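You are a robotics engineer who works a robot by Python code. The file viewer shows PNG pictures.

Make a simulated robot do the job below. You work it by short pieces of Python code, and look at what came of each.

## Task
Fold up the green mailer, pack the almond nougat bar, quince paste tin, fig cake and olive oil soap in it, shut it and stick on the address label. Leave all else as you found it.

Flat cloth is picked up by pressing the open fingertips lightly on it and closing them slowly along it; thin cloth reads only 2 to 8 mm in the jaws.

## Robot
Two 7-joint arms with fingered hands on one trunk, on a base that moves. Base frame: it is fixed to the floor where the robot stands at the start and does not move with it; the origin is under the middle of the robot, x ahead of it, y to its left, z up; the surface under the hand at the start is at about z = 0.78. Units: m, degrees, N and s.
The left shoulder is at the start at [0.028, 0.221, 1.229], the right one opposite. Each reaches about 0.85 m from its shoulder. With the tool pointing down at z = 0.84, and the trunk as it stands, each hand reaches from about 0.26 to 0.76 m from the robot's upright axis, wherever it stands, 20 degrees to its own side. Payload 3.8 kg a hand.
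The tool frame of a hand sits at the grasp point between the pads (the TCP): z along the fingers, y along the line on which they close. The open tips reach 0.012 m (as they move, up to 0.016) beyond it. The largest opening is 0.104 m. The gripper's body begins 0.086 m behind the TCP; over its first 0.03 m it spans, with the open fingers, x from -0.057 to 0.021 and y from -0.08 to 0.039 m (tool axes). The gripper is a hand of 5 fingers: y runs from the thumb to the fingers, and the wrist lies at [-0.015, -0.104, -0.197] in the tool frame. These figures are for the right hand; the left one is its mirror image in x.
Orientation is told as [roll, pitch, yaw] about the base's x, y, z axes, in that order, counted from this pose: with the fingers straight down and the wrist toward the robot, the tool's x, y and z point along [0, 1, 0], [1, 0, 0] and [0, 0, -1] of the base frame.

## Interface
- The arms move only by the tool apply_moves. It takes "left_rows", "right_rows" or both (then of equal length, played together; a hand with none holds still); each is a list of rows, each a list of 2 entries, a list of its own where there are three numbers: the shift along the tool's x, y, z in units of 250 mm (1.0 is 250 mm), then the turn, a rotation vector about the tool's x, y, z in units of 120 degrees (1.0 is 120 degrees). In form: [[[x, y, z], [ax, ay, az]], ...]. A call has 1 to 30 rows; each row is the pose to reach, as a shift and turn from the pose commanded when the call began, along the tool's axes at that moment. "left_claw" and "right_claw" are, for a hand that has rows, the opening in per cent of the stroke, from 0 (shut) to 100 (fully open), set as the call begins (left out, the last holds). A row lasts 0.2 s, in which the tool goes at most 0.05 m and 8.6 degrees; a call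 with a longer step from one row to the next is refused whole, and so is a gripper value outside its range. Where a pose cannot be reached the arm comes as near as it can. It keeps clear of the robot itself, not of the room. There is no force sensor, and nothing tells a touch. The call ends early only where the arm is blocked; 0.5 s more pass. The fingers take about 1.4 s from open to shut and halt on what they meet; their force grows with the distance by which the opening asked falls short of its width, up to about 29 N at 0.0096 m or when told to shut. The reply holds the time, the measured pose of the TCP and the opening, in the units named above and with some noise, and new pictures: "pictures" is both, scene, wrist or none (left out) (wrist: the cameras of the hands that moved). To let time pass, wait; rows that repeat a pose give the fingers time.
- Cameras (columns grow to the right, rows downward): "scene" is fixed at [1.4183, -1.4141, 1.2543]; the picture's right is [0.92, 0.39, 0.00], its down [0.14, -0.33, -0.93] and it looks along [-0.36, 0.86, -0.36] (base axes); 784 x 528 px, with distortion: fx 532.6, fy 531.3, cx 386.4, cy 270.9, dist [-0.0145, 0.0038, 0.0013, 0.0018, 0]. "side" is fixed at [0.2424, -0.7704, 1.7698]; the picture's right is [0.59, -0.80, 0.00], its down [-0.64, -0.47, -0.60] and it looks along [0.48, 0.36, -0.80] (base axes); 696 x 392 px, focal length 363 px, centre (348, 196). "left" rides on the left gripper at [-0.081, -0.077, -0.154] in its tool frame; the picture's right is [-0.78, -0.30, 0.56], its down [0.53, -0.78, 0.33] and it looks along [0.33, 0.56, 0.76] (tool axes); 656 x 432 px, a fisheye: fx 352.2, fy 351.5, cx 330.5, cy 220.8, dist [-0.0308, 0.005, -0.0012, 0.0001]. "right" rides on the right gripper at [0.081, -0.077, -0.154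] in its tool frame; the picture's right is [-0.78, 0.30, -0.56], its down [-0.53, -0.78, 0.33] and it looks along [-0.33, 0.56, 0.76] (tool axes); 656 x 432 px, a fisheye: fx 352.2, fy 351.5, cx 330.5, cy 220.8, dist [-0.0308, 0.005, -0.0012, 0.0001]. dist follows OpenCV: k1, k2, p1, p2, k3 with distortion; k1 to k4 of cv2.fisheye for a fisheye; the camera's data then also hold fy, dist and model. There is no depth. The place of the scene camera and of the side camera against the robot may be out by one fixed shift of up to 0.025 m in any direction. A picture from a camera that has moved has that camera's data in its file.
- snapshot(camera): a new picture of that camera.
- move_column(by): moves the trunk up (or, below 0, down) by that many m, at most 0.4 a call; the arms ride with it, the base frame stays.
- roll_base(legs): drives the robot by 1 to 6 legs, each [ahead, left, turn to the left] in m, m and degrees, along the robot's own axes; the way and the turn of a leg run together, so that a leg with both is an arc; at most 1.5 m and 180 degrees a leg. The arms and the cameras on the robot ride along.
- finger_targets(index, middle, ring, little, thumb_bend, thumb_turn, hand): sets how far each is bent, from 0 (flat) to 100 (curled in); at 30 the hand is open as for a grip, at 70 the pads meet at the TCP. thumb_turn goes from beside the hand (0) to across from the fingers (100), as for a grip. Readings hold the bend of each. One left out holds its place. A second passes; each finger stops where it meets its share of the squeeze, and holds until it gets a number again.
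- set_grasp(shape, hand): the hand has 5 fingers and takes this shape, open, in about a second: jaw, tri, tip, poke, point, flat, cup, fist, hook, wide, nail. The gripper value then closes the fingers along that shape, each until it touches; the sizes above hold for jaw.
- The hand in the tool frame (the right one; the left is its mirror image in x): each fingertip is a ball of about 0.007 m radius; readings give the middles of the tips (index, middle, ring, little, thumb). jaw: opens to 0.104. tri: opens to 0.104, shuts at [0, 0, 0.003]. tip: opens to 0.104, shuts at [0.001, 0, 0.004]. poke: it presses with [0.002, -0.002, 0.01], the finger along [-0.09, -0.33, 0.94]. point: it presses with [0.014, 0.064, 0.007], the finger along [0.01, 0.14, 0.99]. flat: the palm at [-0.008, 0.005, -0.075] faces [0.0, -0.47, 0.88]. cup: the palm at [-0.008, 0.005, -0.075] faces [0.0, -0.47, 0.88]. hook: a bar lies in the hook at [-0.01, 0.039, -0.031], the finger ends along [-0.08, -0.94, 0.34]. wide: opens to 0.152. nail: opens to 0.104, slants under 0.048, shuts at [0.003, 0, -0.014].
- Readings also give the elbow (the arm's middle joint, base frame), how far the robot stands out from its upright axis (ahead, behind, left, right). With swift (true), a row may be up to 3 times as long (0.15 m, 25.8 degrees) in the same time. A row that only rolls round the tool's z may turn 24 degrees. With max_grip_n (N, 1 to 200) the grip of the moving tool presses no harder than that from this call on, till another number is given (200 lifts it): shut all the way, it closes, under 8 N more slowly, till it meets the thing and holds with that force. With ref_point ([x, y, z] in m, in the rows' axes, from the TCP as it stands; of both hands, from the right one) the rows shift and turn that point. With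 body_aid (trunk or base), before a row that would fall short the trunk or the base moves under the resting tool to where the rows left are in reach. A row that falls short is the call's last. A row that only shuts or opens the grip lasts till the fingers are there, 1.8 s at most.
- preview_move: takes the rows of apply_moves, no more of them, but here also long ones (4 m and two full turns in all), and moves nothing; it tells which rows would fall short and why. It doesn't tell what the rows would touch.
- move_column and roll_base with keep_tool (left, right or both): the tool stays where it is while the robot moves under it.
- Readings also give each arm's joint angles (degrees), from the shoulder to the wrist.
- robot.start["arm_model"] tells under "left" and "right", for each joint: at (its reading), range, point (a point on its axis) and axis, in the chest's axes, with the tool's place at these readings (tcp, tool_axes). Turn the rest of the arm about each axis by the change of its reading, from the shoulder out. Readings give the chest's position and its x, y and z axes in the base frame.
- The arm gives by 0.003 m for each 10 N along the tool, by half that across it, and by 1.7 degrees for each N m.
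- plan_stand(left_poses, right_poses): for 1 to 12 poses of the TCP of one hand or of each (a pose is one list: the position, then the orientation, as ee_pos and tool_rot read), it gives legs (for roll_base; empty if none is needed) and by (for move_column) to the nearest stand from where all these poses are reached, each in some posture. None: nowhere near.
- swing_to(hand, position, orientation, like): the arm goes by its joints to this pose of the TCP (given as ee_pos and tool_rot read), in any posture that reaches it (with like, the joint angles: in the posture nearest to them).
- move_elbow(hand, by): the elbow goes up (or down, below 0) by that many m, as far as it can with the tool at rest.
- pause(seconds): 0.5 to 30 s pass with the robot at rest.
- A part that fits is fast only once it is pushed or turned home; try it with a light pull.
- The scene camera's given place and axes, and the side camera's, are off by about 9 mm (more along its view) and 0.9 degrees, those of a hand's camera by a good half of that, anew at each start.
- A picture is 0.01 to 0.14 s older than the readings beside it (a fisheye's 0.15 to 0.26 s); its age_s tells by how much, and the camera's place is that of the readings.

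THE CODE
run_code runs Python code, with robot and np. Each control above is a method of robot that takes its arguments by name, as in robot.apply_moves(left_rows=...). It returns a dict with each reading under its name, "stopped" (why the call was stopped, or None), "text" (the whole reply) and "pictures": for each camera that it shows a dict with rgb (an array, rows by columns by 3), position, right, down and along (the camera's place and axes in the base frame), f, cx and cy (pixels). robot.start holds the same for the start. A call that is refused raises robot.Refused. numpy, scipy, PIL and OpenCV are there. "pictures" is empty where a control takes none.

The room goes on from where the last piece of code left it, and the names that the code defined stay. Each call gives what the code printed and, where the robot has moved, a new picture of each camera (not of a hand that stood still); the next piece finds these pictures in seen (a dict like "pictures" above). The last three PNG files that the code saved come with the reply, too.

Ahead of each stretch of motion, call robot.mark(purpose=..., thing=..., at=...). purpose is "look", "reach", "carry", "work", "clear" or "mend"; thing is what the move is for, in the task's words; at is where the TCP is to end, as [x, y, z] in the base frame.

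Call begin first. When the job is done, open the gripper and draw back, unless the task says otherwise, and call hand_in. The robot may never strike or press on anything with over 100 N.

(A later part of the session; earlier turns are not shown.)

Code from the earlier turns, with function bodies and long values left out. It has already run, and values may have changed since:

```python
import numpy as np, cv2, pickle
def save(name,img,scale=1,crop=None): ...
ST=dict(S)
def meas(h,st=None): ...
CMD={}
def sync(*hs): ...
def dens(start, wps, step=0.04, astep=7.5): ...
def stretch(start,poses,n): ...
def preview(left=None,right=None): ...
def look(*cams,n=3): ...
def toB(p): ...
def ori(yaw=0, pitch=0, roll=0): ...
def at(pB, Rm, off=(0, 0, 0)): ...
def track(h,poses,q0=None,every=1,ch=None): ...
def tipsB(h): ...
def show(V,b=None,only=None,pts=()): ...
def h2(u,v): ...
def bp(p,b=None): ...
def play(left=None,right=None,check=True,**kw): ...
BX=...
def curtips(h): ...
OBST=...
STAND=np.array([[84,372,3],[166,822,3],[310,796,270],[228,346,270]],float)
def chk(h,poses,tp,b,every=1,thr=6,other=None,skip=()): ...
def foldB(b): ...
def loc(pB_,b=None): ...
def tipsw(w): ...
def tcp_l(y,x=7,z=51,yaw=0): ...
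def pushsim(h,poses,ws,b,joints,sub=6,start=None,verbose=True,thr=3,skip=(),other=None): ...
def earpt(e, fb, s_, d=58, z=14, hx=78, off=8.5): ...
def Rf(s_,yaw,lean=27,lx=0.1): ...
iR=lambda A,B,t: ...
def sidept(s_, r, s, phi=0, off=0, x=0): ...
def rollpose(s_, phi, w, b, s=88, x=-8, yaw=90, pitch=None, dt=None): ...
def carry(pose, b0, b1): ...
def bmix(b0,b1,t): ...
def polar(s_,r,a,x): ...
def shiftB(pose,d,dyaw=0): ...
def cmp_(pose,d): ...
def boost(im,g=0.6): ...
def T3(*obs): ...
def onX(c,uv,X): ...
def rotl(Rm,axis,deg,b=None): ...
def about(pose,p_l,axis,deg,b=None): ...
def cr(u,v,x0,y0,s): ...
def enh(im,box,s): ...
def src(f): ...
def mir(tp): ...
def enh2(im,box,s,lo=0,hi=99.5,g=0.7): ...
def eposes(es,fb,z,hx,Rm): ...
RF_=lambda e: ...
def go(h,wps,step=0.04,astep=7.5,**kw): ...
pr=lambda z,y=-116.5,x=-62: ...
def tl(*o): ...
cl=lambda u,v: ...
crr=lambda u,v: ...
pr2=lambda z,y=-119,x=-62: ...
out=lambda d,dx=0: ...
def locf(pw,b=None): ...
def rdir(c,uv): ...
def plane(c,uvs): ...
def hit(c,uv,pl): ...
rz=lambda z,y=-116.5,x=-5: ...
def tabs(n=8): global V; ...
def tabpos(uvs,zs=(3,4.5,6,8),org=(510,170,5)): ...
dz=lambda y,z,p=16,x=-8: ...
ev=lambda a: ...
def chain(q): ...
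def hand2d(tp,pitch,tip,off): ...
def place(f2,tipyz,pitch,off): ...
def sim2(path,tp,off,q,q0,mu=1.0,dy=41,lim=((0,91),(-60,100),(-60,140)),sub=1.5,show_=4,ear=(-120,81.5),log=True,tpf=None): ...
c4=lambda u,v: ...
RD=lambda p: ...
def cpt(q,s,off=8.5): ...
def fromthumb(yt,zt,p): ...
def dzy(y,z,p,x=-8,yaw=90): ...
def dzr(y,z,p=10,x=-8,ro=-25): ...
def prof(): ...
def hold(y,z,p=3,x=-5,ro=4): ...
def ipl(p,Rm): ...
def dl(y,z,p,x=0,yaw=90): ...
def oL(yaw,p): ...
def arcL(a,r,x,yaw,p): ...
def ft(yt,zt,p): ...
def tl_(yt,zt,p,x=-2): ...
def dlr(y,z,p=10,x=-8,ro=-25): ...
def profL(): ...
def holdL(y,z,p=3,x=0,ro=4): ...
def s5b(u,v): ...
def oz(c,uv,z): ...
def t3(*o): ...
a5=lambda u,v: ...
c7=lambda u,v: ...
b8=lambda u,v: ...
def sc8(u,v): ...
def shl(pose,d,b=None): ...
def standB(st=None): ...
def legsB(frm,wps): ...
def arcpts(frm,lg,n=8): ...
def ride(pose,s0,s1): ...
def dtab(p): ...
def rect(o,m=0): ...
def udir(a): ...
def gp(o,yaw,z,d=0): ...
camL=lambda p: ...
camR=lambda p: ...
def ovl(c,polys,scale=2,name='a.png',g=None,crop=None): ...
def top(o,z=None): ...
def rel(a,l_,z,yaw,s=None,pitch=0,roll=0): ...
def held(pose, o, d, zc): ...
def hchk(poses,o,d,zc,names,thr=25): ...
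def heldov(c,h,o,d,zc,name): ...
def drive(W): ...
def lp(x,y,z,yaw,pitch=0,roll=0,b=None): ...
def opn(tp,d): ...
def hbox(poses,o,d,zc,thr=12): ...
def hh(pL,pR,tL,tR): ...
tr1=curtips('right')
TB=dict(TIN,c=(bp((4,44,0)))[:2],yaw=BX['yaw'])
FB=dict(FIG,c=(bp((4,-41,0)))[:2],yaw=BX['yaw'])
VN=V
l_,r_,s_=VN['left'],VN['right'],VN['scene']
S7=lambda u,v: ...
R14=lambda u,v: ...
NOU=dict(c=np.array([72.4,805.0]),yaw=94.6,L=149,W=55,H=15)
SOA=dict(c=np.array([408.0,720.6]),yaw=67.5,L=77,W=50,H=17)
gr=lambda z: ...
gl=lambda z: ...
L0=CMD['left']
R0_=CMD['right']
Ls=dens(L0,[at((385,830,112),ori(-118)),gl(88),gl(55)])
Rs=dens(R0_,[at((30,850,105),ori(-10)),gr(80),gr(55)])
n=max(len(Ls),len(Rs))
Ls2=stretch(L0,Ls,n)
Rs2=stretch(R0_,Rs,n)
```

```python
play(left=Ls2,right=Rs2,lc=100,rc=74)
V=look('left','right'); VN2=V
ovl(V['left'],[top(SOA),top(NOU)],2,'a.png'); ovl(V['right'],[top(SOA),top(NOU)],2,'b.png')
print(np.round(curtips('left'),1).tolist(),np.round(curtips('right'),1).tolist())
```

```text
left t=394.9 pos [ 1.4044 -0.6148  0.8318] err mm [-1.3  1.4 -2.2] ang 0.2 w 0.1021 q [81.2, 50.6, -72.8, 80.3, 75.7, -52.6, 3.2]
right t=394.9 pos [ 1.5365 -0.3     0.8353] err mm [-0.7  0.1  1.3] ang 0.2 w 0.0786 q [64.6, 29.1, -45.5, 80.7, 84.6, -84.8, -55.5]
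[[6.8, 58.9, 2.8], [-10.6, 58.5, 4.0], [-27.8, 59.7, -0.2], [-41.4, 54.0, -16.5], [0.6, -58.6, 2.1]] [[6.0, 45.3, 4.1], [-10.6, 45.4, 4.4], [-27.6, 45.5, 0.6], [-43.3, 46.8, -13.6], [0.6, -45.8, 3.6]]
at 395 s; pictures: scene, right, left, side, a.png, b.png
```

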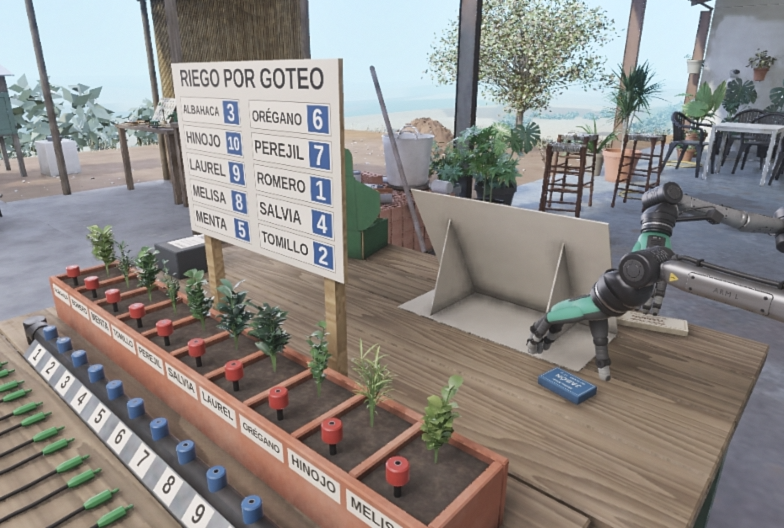

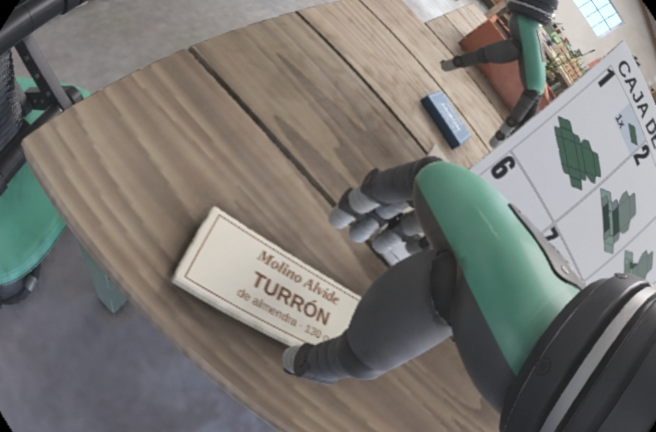

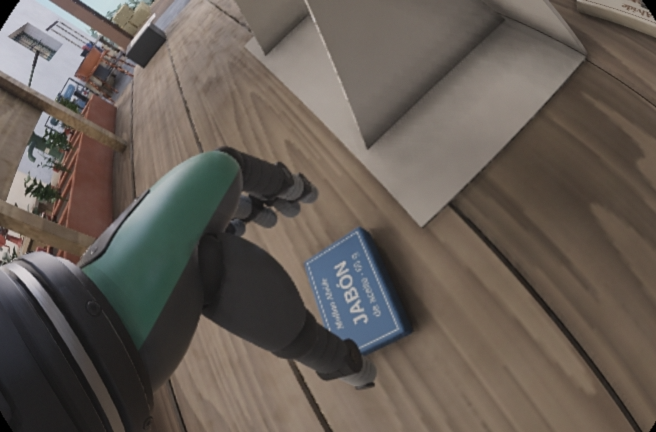

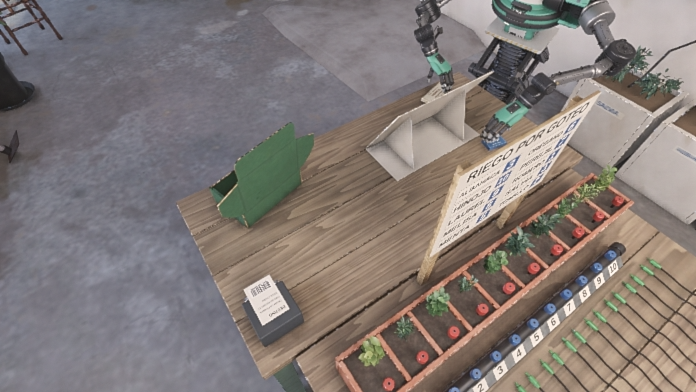

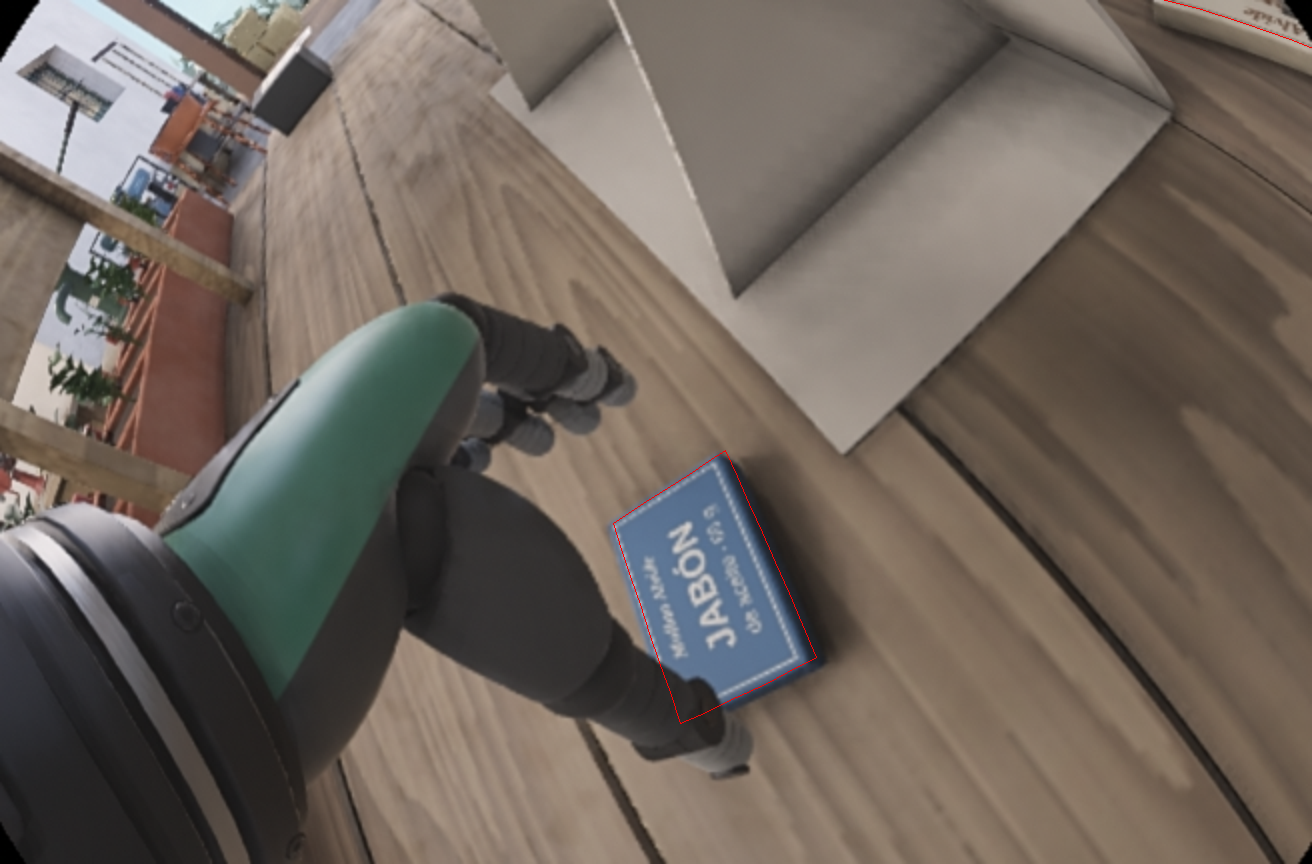

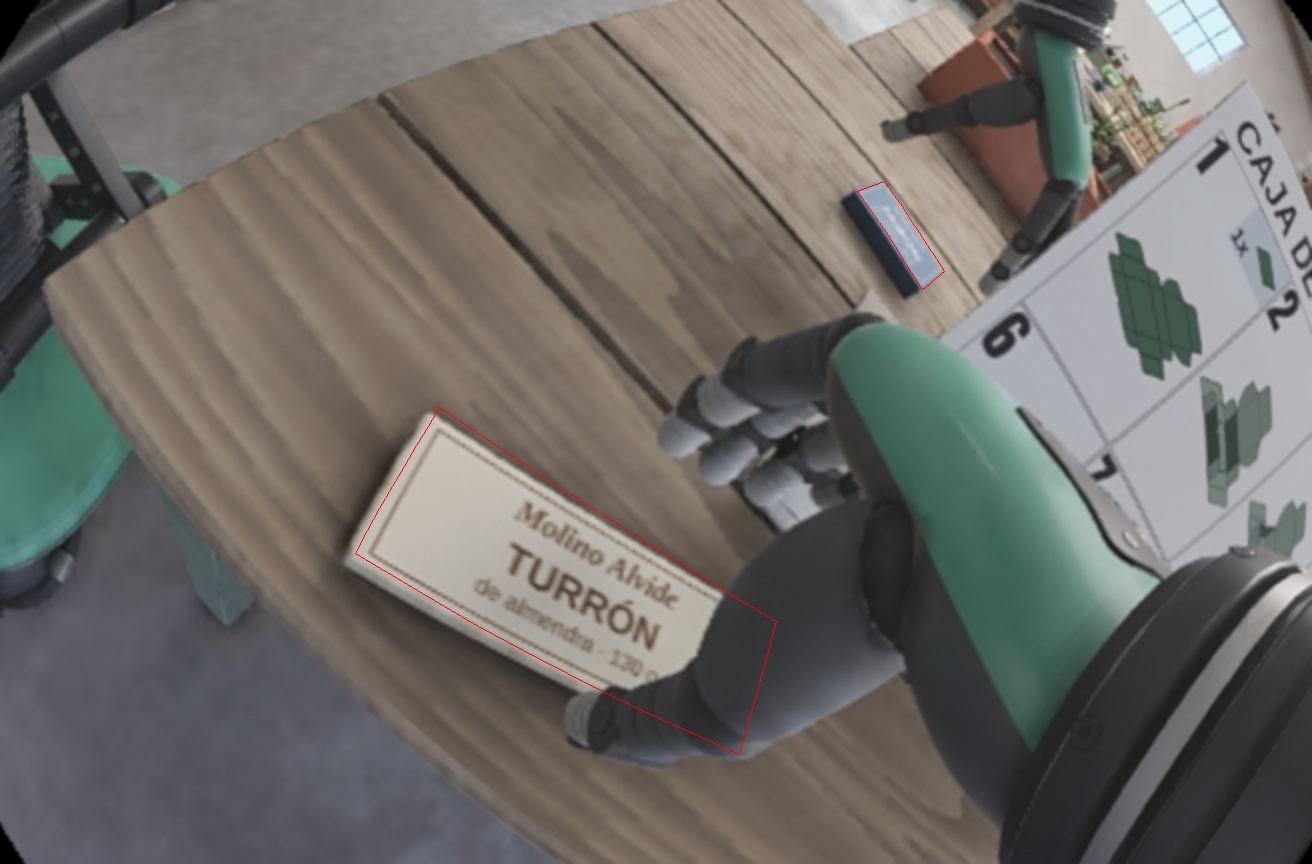

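```python
NOU['c']=NOU['c']+np.array([-1.5,0.5])
play(left=[gl(32),gl(19),gl(15.3)],right=[gr(30),gr(16),gr(12.0)])
play(left=[gl(15.3)]*3,right=[gr(12.0)]*3,lc=0,rc=0,max_grip_n=14)
for h in ('left','right'): print(h,ST[h+'_grip_width'],ST[h+'_bend'],np.round(tipsB(h),1).tolist())
V=look('left','right')
ovl(V['left'],[top(SOA),top(NOU)],2,'a.png'); ovl(V['right'],[top(SOA),top(NOU)],2,'b.png')
```

```text
left t=396.0 pos [ 1.4066 -0.6151  0.7931] err mm [ 0.9  1.1 -1.2] ang 0.1 w 0.1021 q [78.7, 49.7, -75.5, 78.1, 75.2, -47.4, 2.6]
right t=396.0 pos [ 1.5372 -0.2983  0.7929] err mm [-0.7  0.4  1.9] ang 0.4 w 0.0786 q [60.9, 28.8, -46.3, 78.2, 83.2, -81.1, -59.6]
left t=397.9 pos [ 1.4066 -0.6153  0.7935] err mm [ 0.9  0.9 -0.8] ang 0.1 w 0.0765 q [78.8, 49.8, -75.5, 78.1, 75.2, -47.4, 2.6]
right t=397.9 pos [ 1.5377 -0.2987  0.7929] err mm [-0.2 -0.   1.9] ang 0.2 w 0.0491 q [61.1, 28.6, -46.4, 77.9, 83.2, -81.4, -59.5]
left 0.0765 [43.0, 43.0, 44.0, 47.0, 39.0, 98.0] [[381.0, 686.7, 10.6], [396.7, 680.2, 11.0], [411.5, 673.9, 14.1], [426.8, 671.4, 26.7], [420.2, 767.8, 11.5]]
right 0.0491 [51.0, 51.0, 50.0, 55.0, 53.0, 100.0] [[102.0, 818.1, 10.4], [103.3, 801.1, 9.4], [105.9, 783.2, 14.1], [102.7, 769.6, 26.4], [37.9, 805.9, 11.0]]
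at 398 s; pictures: scene, right, left, side, a.png, b.png
```

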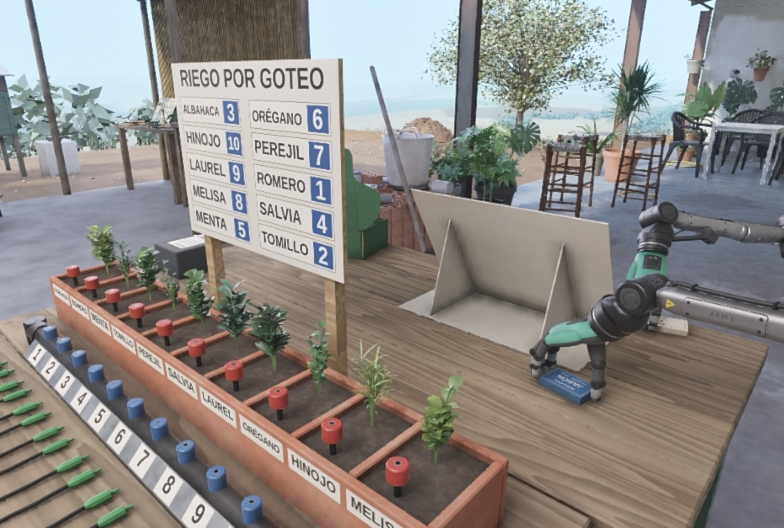

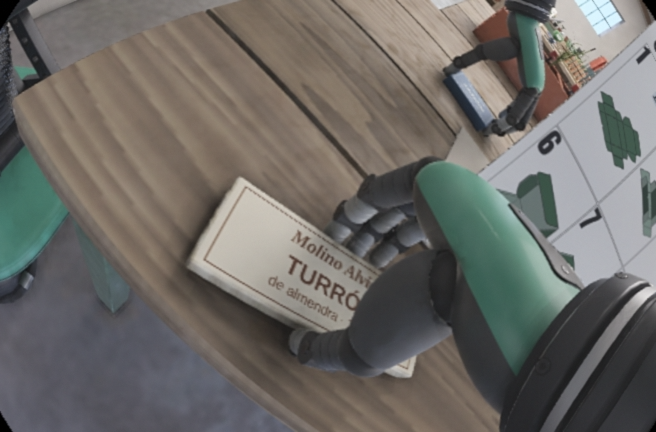

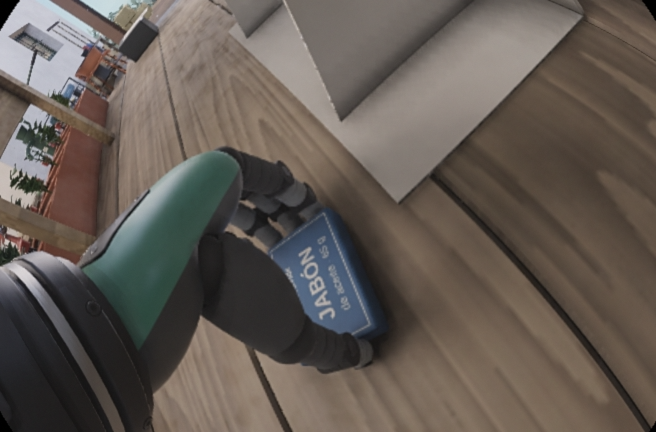

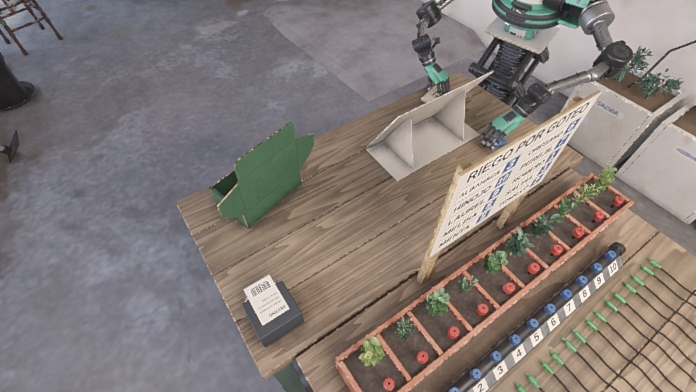

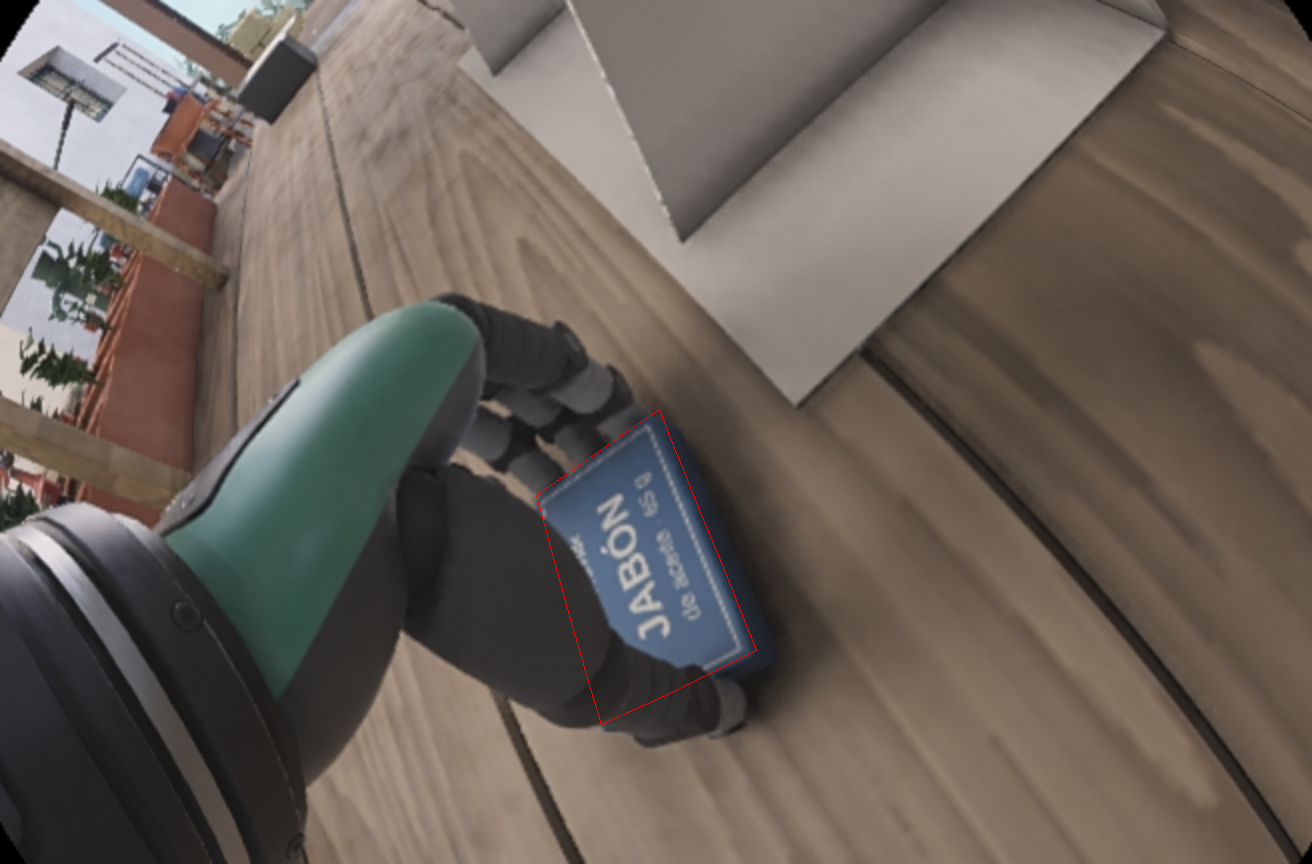

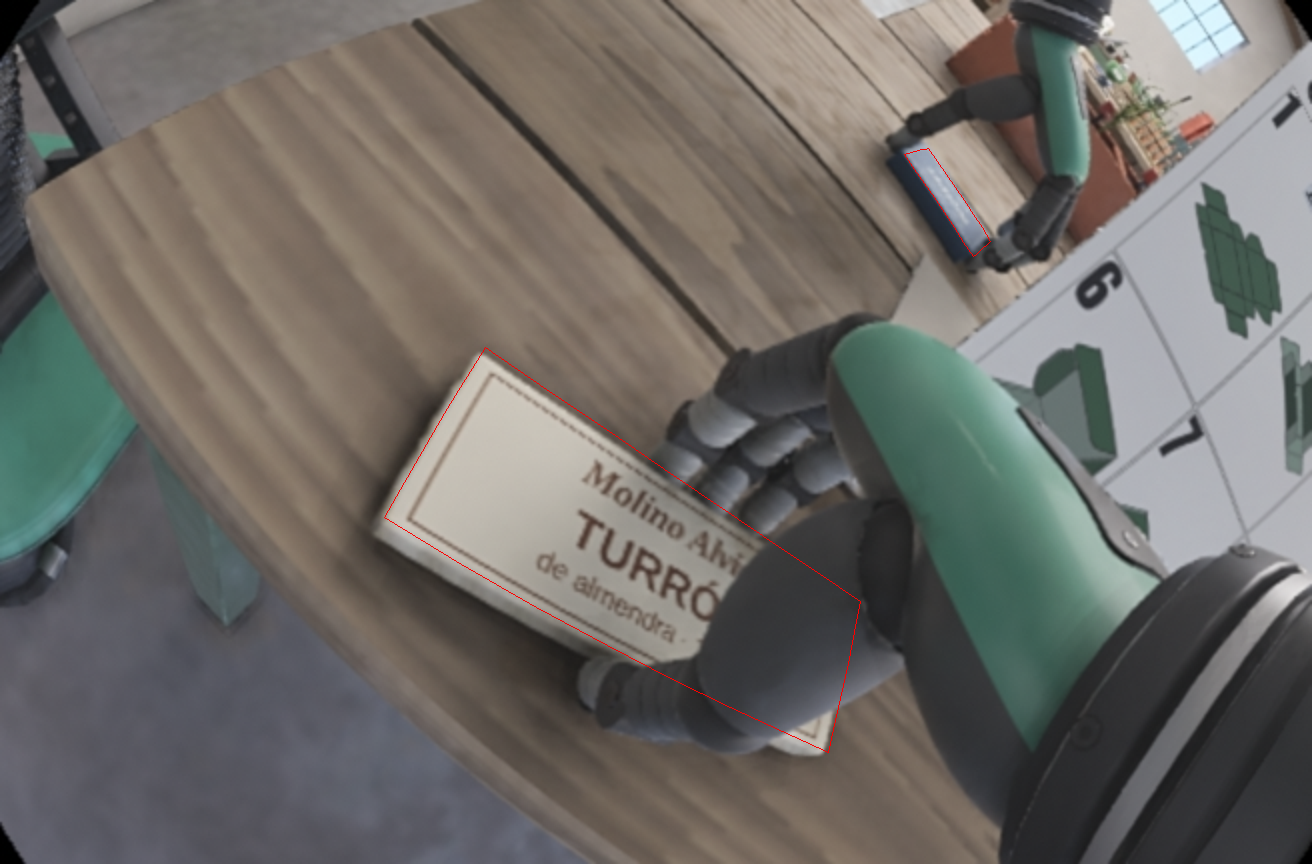

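```python
tl0,tr0=curtips('left'),curtips('right')
L0=CMD['left'];R0_=CMD['right']
Ls=dens(L0,[gl(22),gl(55),at((408,790,105),ori(-120)),rel(420,170,128,-55)])
Rs=dens(R0_,[gr(19),shiftB(gr(52),(-4,3,0)),at((35,850,105),ori(-12)),rel(435,-190,128,40)])
print(len(Ls),len(Rs))
chk('left',Ls,tl0,BX,thr=35,skip=('table',)); chk('right',Rs,tr0,BX,thr=35,skip=('table',))
track('left',Ls,every=30);track('right',Rs,every=30)
s0=standB(); W=[(-275,1295,-48),(-400,900,-11),(-552,-72,2)]
lg=legsB(s0,W); path=arcpts(s0,lg[0],8)+arcpts(W[0],lg[1],8)+arcpts(W[1],lg[2],16); print([int(dtab(p)) for p in path])
pl=[ride(Ls[-1],s0,p) for p in path]; prr=[ride(Rs[-1],s0,p) for p in path]
chk('left',pl,tl0,BX,thr=22,skip=('table',)); chk('right',prr,tr0,BX,thr=22,skip=('table',)); hbox(prr[20:],NOU,-4,14,22)
robot.mark(purpose='carry',thing='almond nougat bar and olive oil soap',at=[float(v) for v in lp(0,0,35,0)[0]])
play(left=Ls,right=Rs,pad='end')
V=look('left','right')
heldov(V['right'],'right',NOU,-4,14,'b.png')
SOAh=dict(L=50,W=77,H=17); heldov(V['left'],'left',SOAh,5,14.5,'a.png')
```

```text
10 10
0 [ 79  50 -75  78  75 -48   3] err 0.0001 elbow [ 567. 1122.  253.] wrist [457. 813. 219.]
9 [ 82  80 -70 132  91 -56  -4] err 0.0000 elbow [ 639. 1245.  307.] wrist [ 412. 1007.  325.]
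0 [ 62  29 -46  78  83 -82 -59] err 0.0001 elbow [-199. 1066.  170.] wrist [-32. 786. 216.]
9 [ 40  71 -24 133  75 -69  11] err 0.0000 elbow [-356. 1203.  243.] wrist [-120.  989.  325.]
[360, 363, 369, 377, 389, 402, 418, 435, 432, 432, 433, 437, 440, 439, 434, 425, 428, 431, 433, 434, 434, 434, 432, 430, 426, 422, 417, 411, 405, 397, 388, 379]
left t=400.6 pos [ 1.6463 -0.5659  0.9064] err mm [-1.   0.5 -0.6] ang 0.5 w 0.0745 q [80.2, 79.7, -68.1, 131.9, 90.6, -56.4, -3.8]
right t=400.6 pos [ 1.6654 -0.2067  0.908 ] err mm [ 0.4 -0.1  1. ] ang 0.2 w 0.0475 q [40.3, 71.6, -24.9, 133.5, 75.1, -68.8, 11.3]
at 401 s; pictures: scene, right, left, side, b.png, a.png
```

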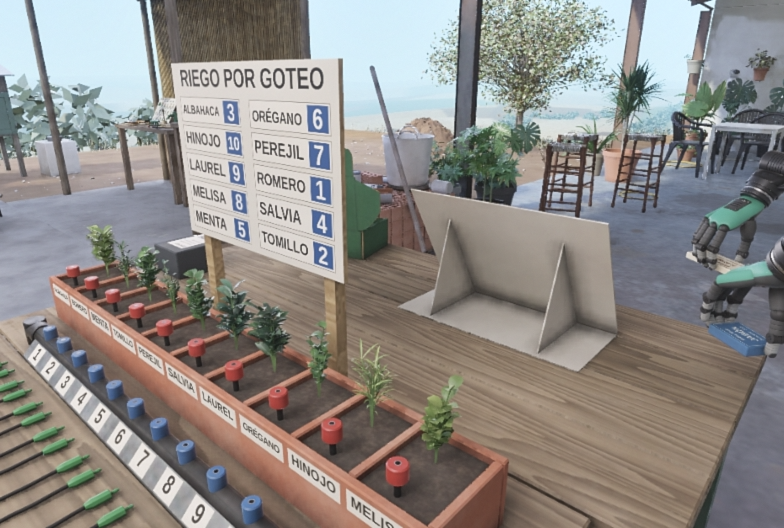

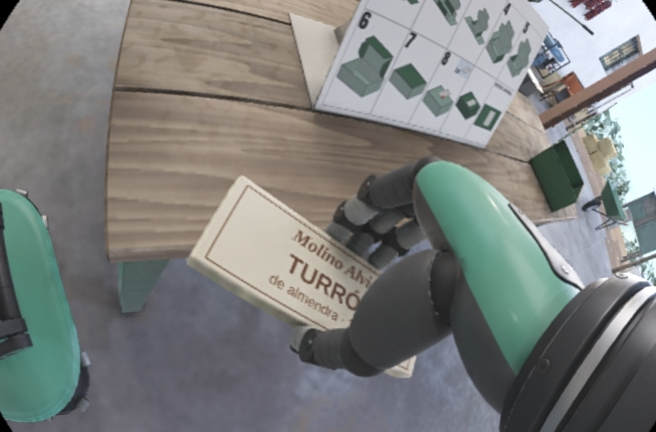

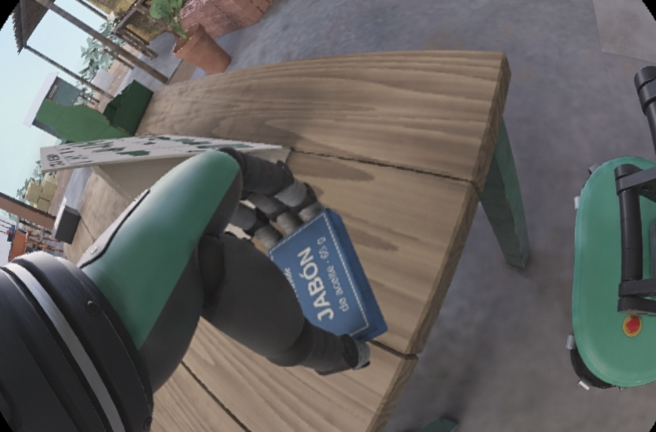

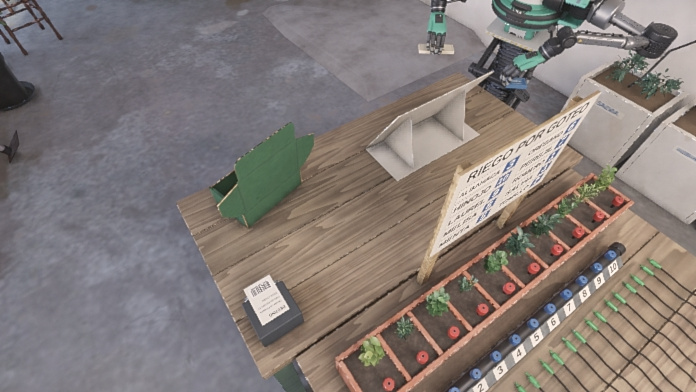

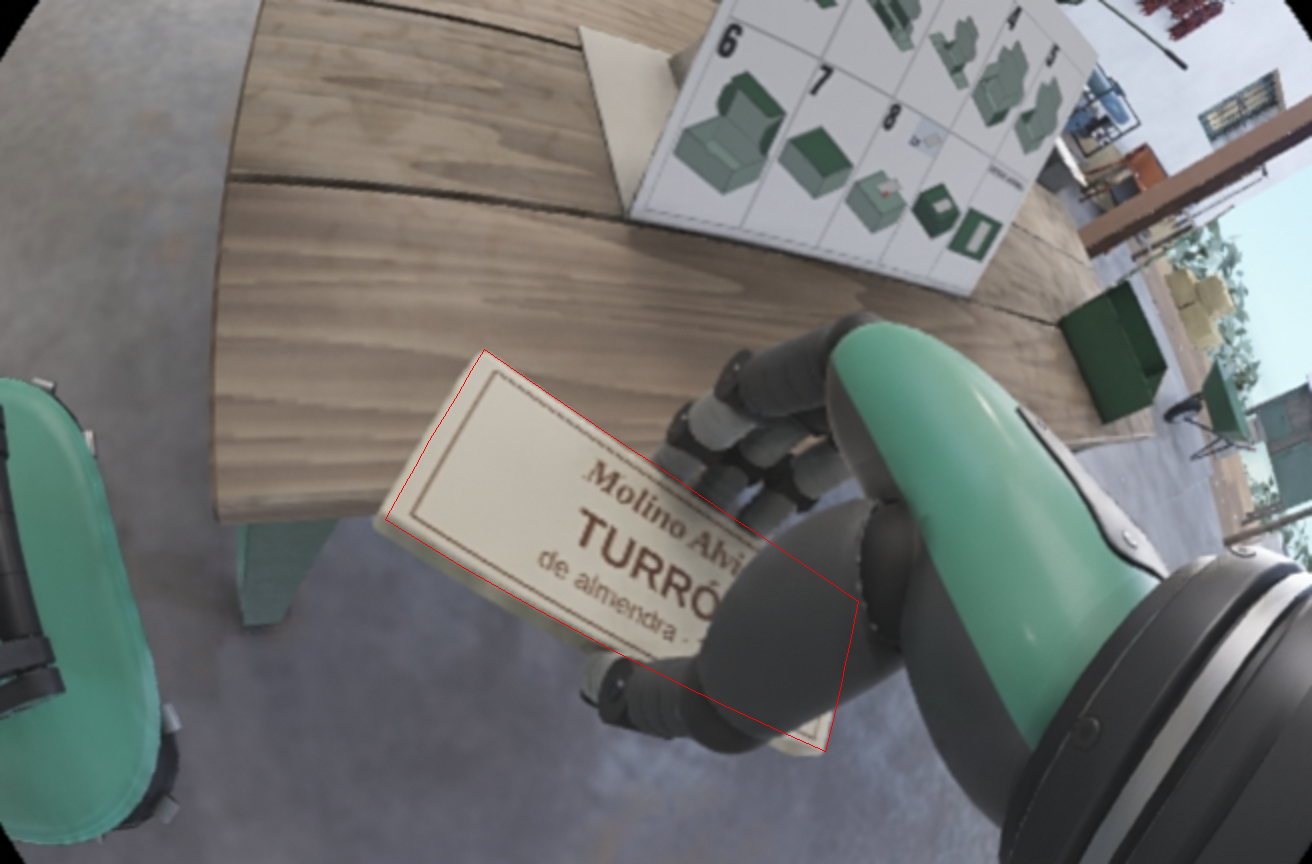

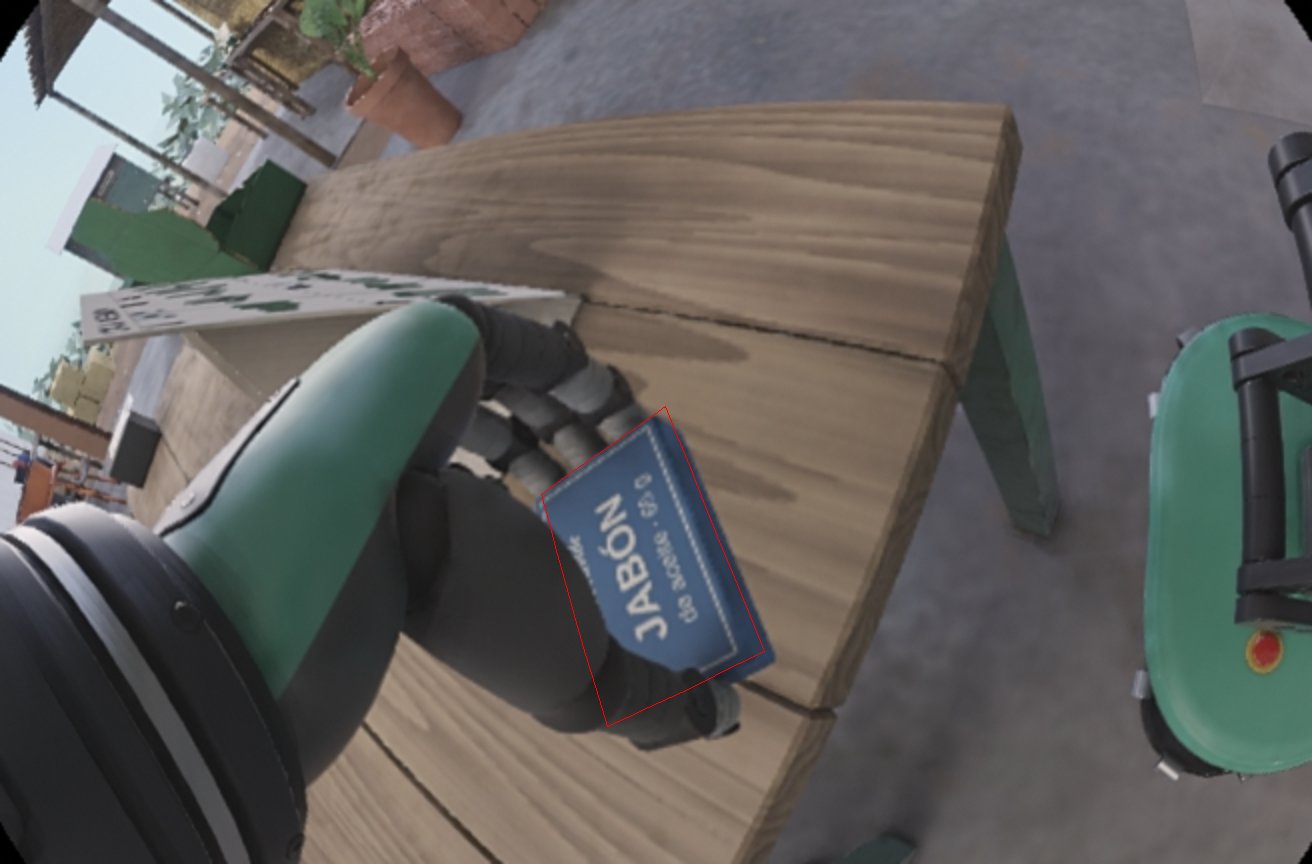

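```python
drive(W)
V=look('side','left','right')
sync('left','right')
show(V,BX)
```

```text
stopped None cut None t 411.3 [-529.1  -94.8    2.9]
left [-122.   95.  126.] 0.0745
right [ -90. -263.  129.] 0.0476
at 411 s; pictures: scene, right, left, side, a.png, b.png, c.png
```

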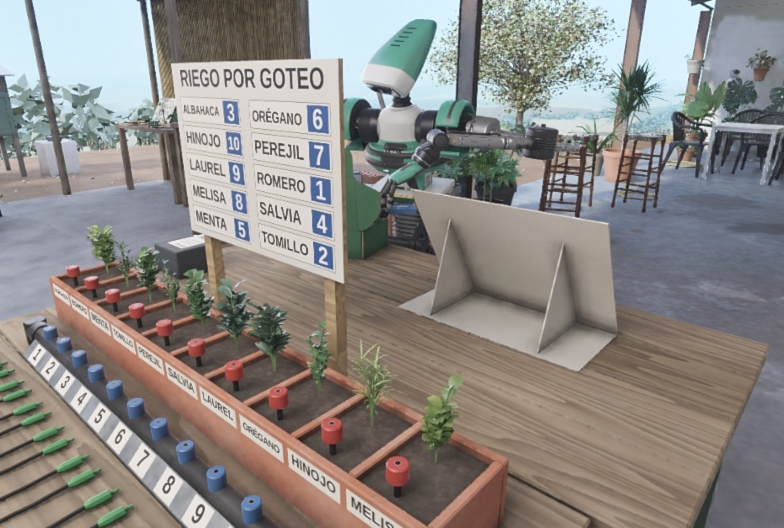

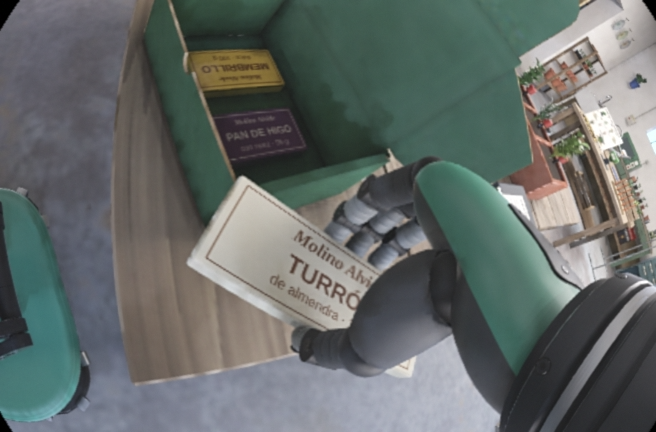

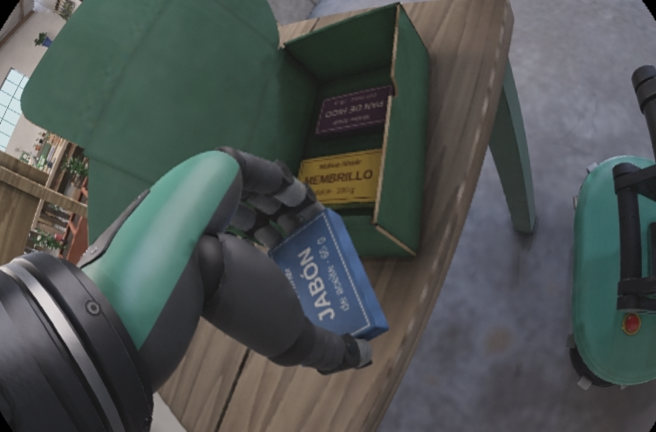

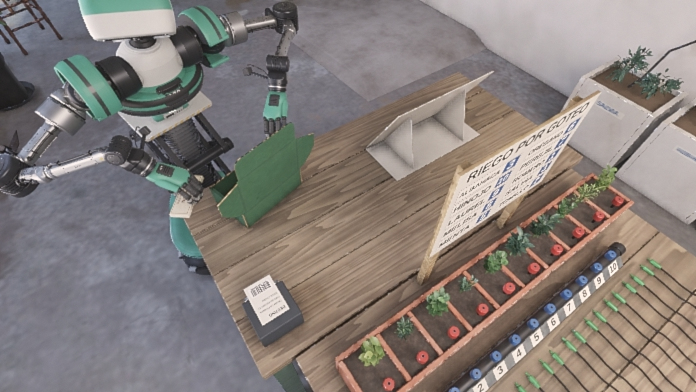

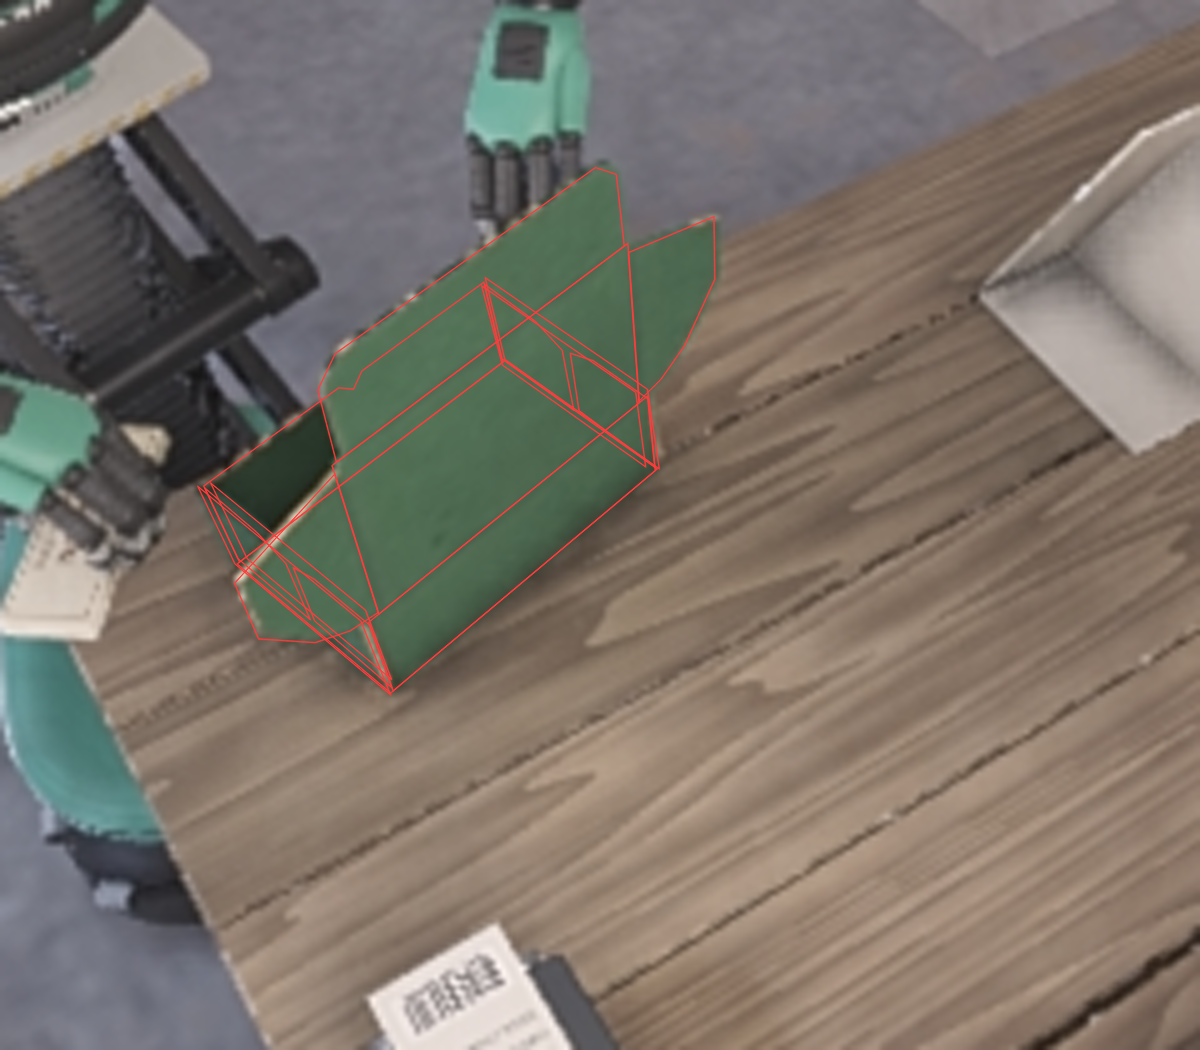

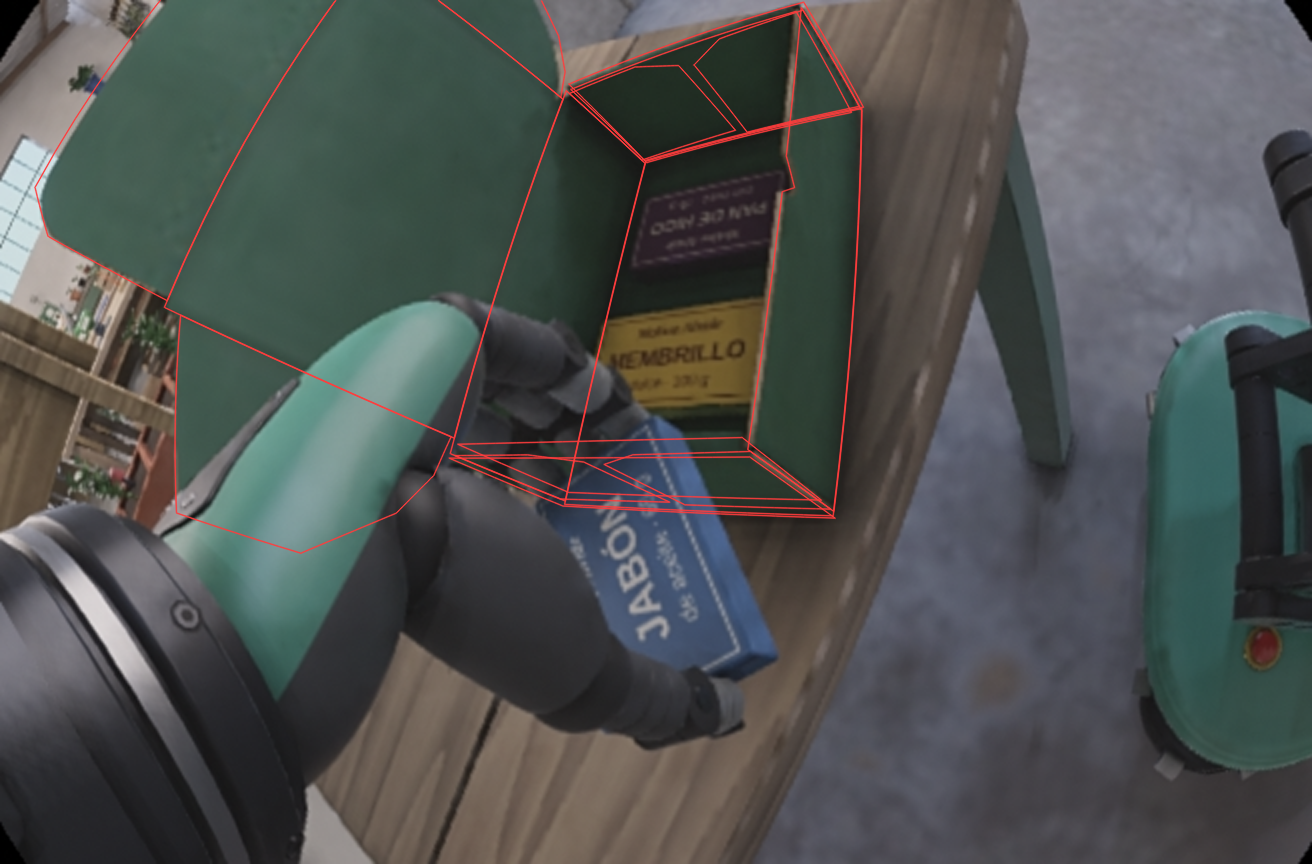

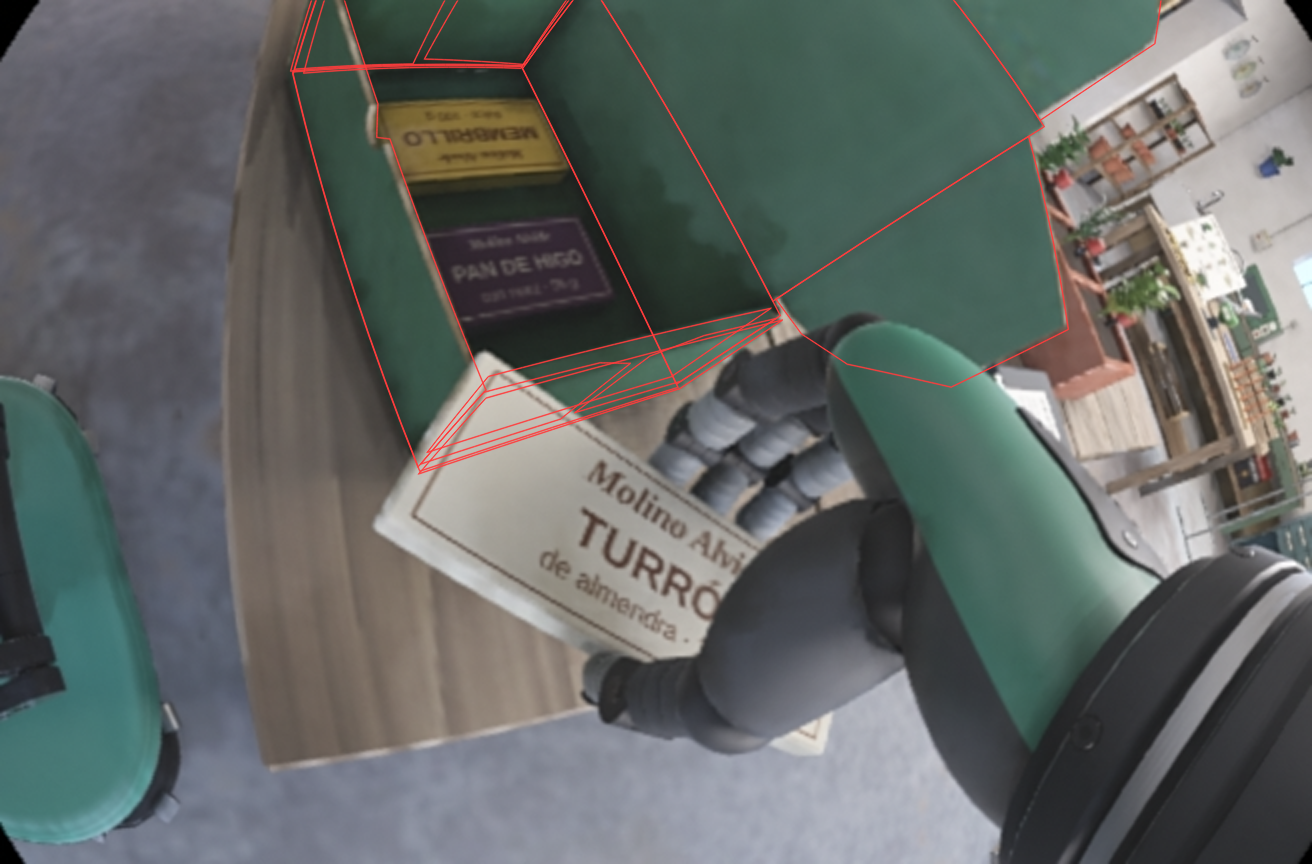

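```python
l_,r_=V['left'],V['right']
print('fig corners',tl((l_,h2(629,269)),(r_,h2(580,216))),tl((l_,h2(652,192)),(r_,h2(616,298))))
print('tin',tl((l_,h2(606,318)),(r_,h2(566,171))))
tl0,tr0=curtips('left'),curtips('right')
L0=CMD['left'];R0_=CMD['right']
Rs=dens(R0_,[lp(-25,-100,128,22),lp(-2,-8,116,0),lp(0,-2,85,0),lp(0,-2,44,0),lp(0,-2,35.5,0)])
print(len(Rs),[int(hh(L0,p,tl0,tr0)) for p in Rs])
chk('right',Rs,tr0,BX,thr=16,skip=('table','base')); hbox(Rs,NOU,-4,14,16); track('right',Rs,every=4)
```

```text
fig corners (array([ 53.8, -16. ,  18.6]), ([0.0005, 0.0005],)) (array([ 48.4, -70.6,  21.5]), ([0.0001, 0.0001],))
tin (array([60.6, 16.5, 18.9]), ([0.0018, 0.0018],))
10 [236, 211, 182, 137, 95, 58, 33, 25, 21, 19]
held/box 4 15
0 [ 47  61 -31 132  64 -77  21] err 0.0002 elbow [-332. -555.  212.] wrist [-150. -306.  326.]
4 [ 63  28 -53 120  32 -99  54] err 0.0001 elbow [-230. -419.  170.] wrist [-137. -139.  317.]
8 [ 59  22 -62 111  20 -95  63] err 0.0000 elbow [-235. -387.  145.] wrist [-134.  -89.  241.]
9 [ 58  22 -63 111  20 -94  64] err 0.0002 elbow [-237. -388.  143.] wrist [-135.  -89.  233.]
at 411 s; pictures: none, as the robot has not moved
```

```python
Rs=dens(R0_,[lp(-25,-100,129,22),lp(-2,-8,118,0),lp(0,-2,85,0),lp(0,-2,44,0),lp(0,-2,35,0)])
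Ls=dens(L0,[lp(-62,205,128,-72)])
Ls=stretch(L0,Ls,6); Ls=Ls+[Ls[-1]]*(len(Rs)-6)
print([int(hh(a,p,tl0,tr0)) for a,p in zip(Ls,Rs)]); chk('left',Ls,tl0,BX,thr=25,skip=('table','base'))
robot.mark(purpose='carry',thing='almond nougat bar',at=[float(v) for v in Rs[-1][0]])
play(left=Ls,right=Rs)
print(np.round(loc(toB(meas('right')[0])*1000),1),ST['right_grip_width'])
V=look('left','right')
NB=dict(NOU,c=(bp((0,-6,0)))[:2],yaw=BX['yaw']+90)
ovl(V['left'],[top(FB,22),top(TB,21),top(NB,36)],2,'a.png',g=0.7);ovl(V['right'],[top(FB,22),top(TB,21),top(NB,36)],2,'b.png',g=0.7)
```

```text
[242, 221, 200, 162, 124, 89, 69, 63, 56, 53]
left t=413.8 pos [ 0.8975 -0.0272  0.9077] err mm [ 1.6 -0.2  0.7] ang 0.2 w 0.0759 q [79.0, 79.9, -65.8, 120.7, 108.1, -62.5, -34.6]
right t=413.8 pos [ 0.6848 -0.0742  0.8131] err mm [-0.7  2.2 -0.9] ang 0.3 w 0.0476 q [57.9, 21.9, -62.5, 110.6, 19.4, -94.2, 63.4]
[-2.1 -2.8 34.1] 0.0476
at 414 s; pictures: scene, right, left, side, a.png, b.png
```

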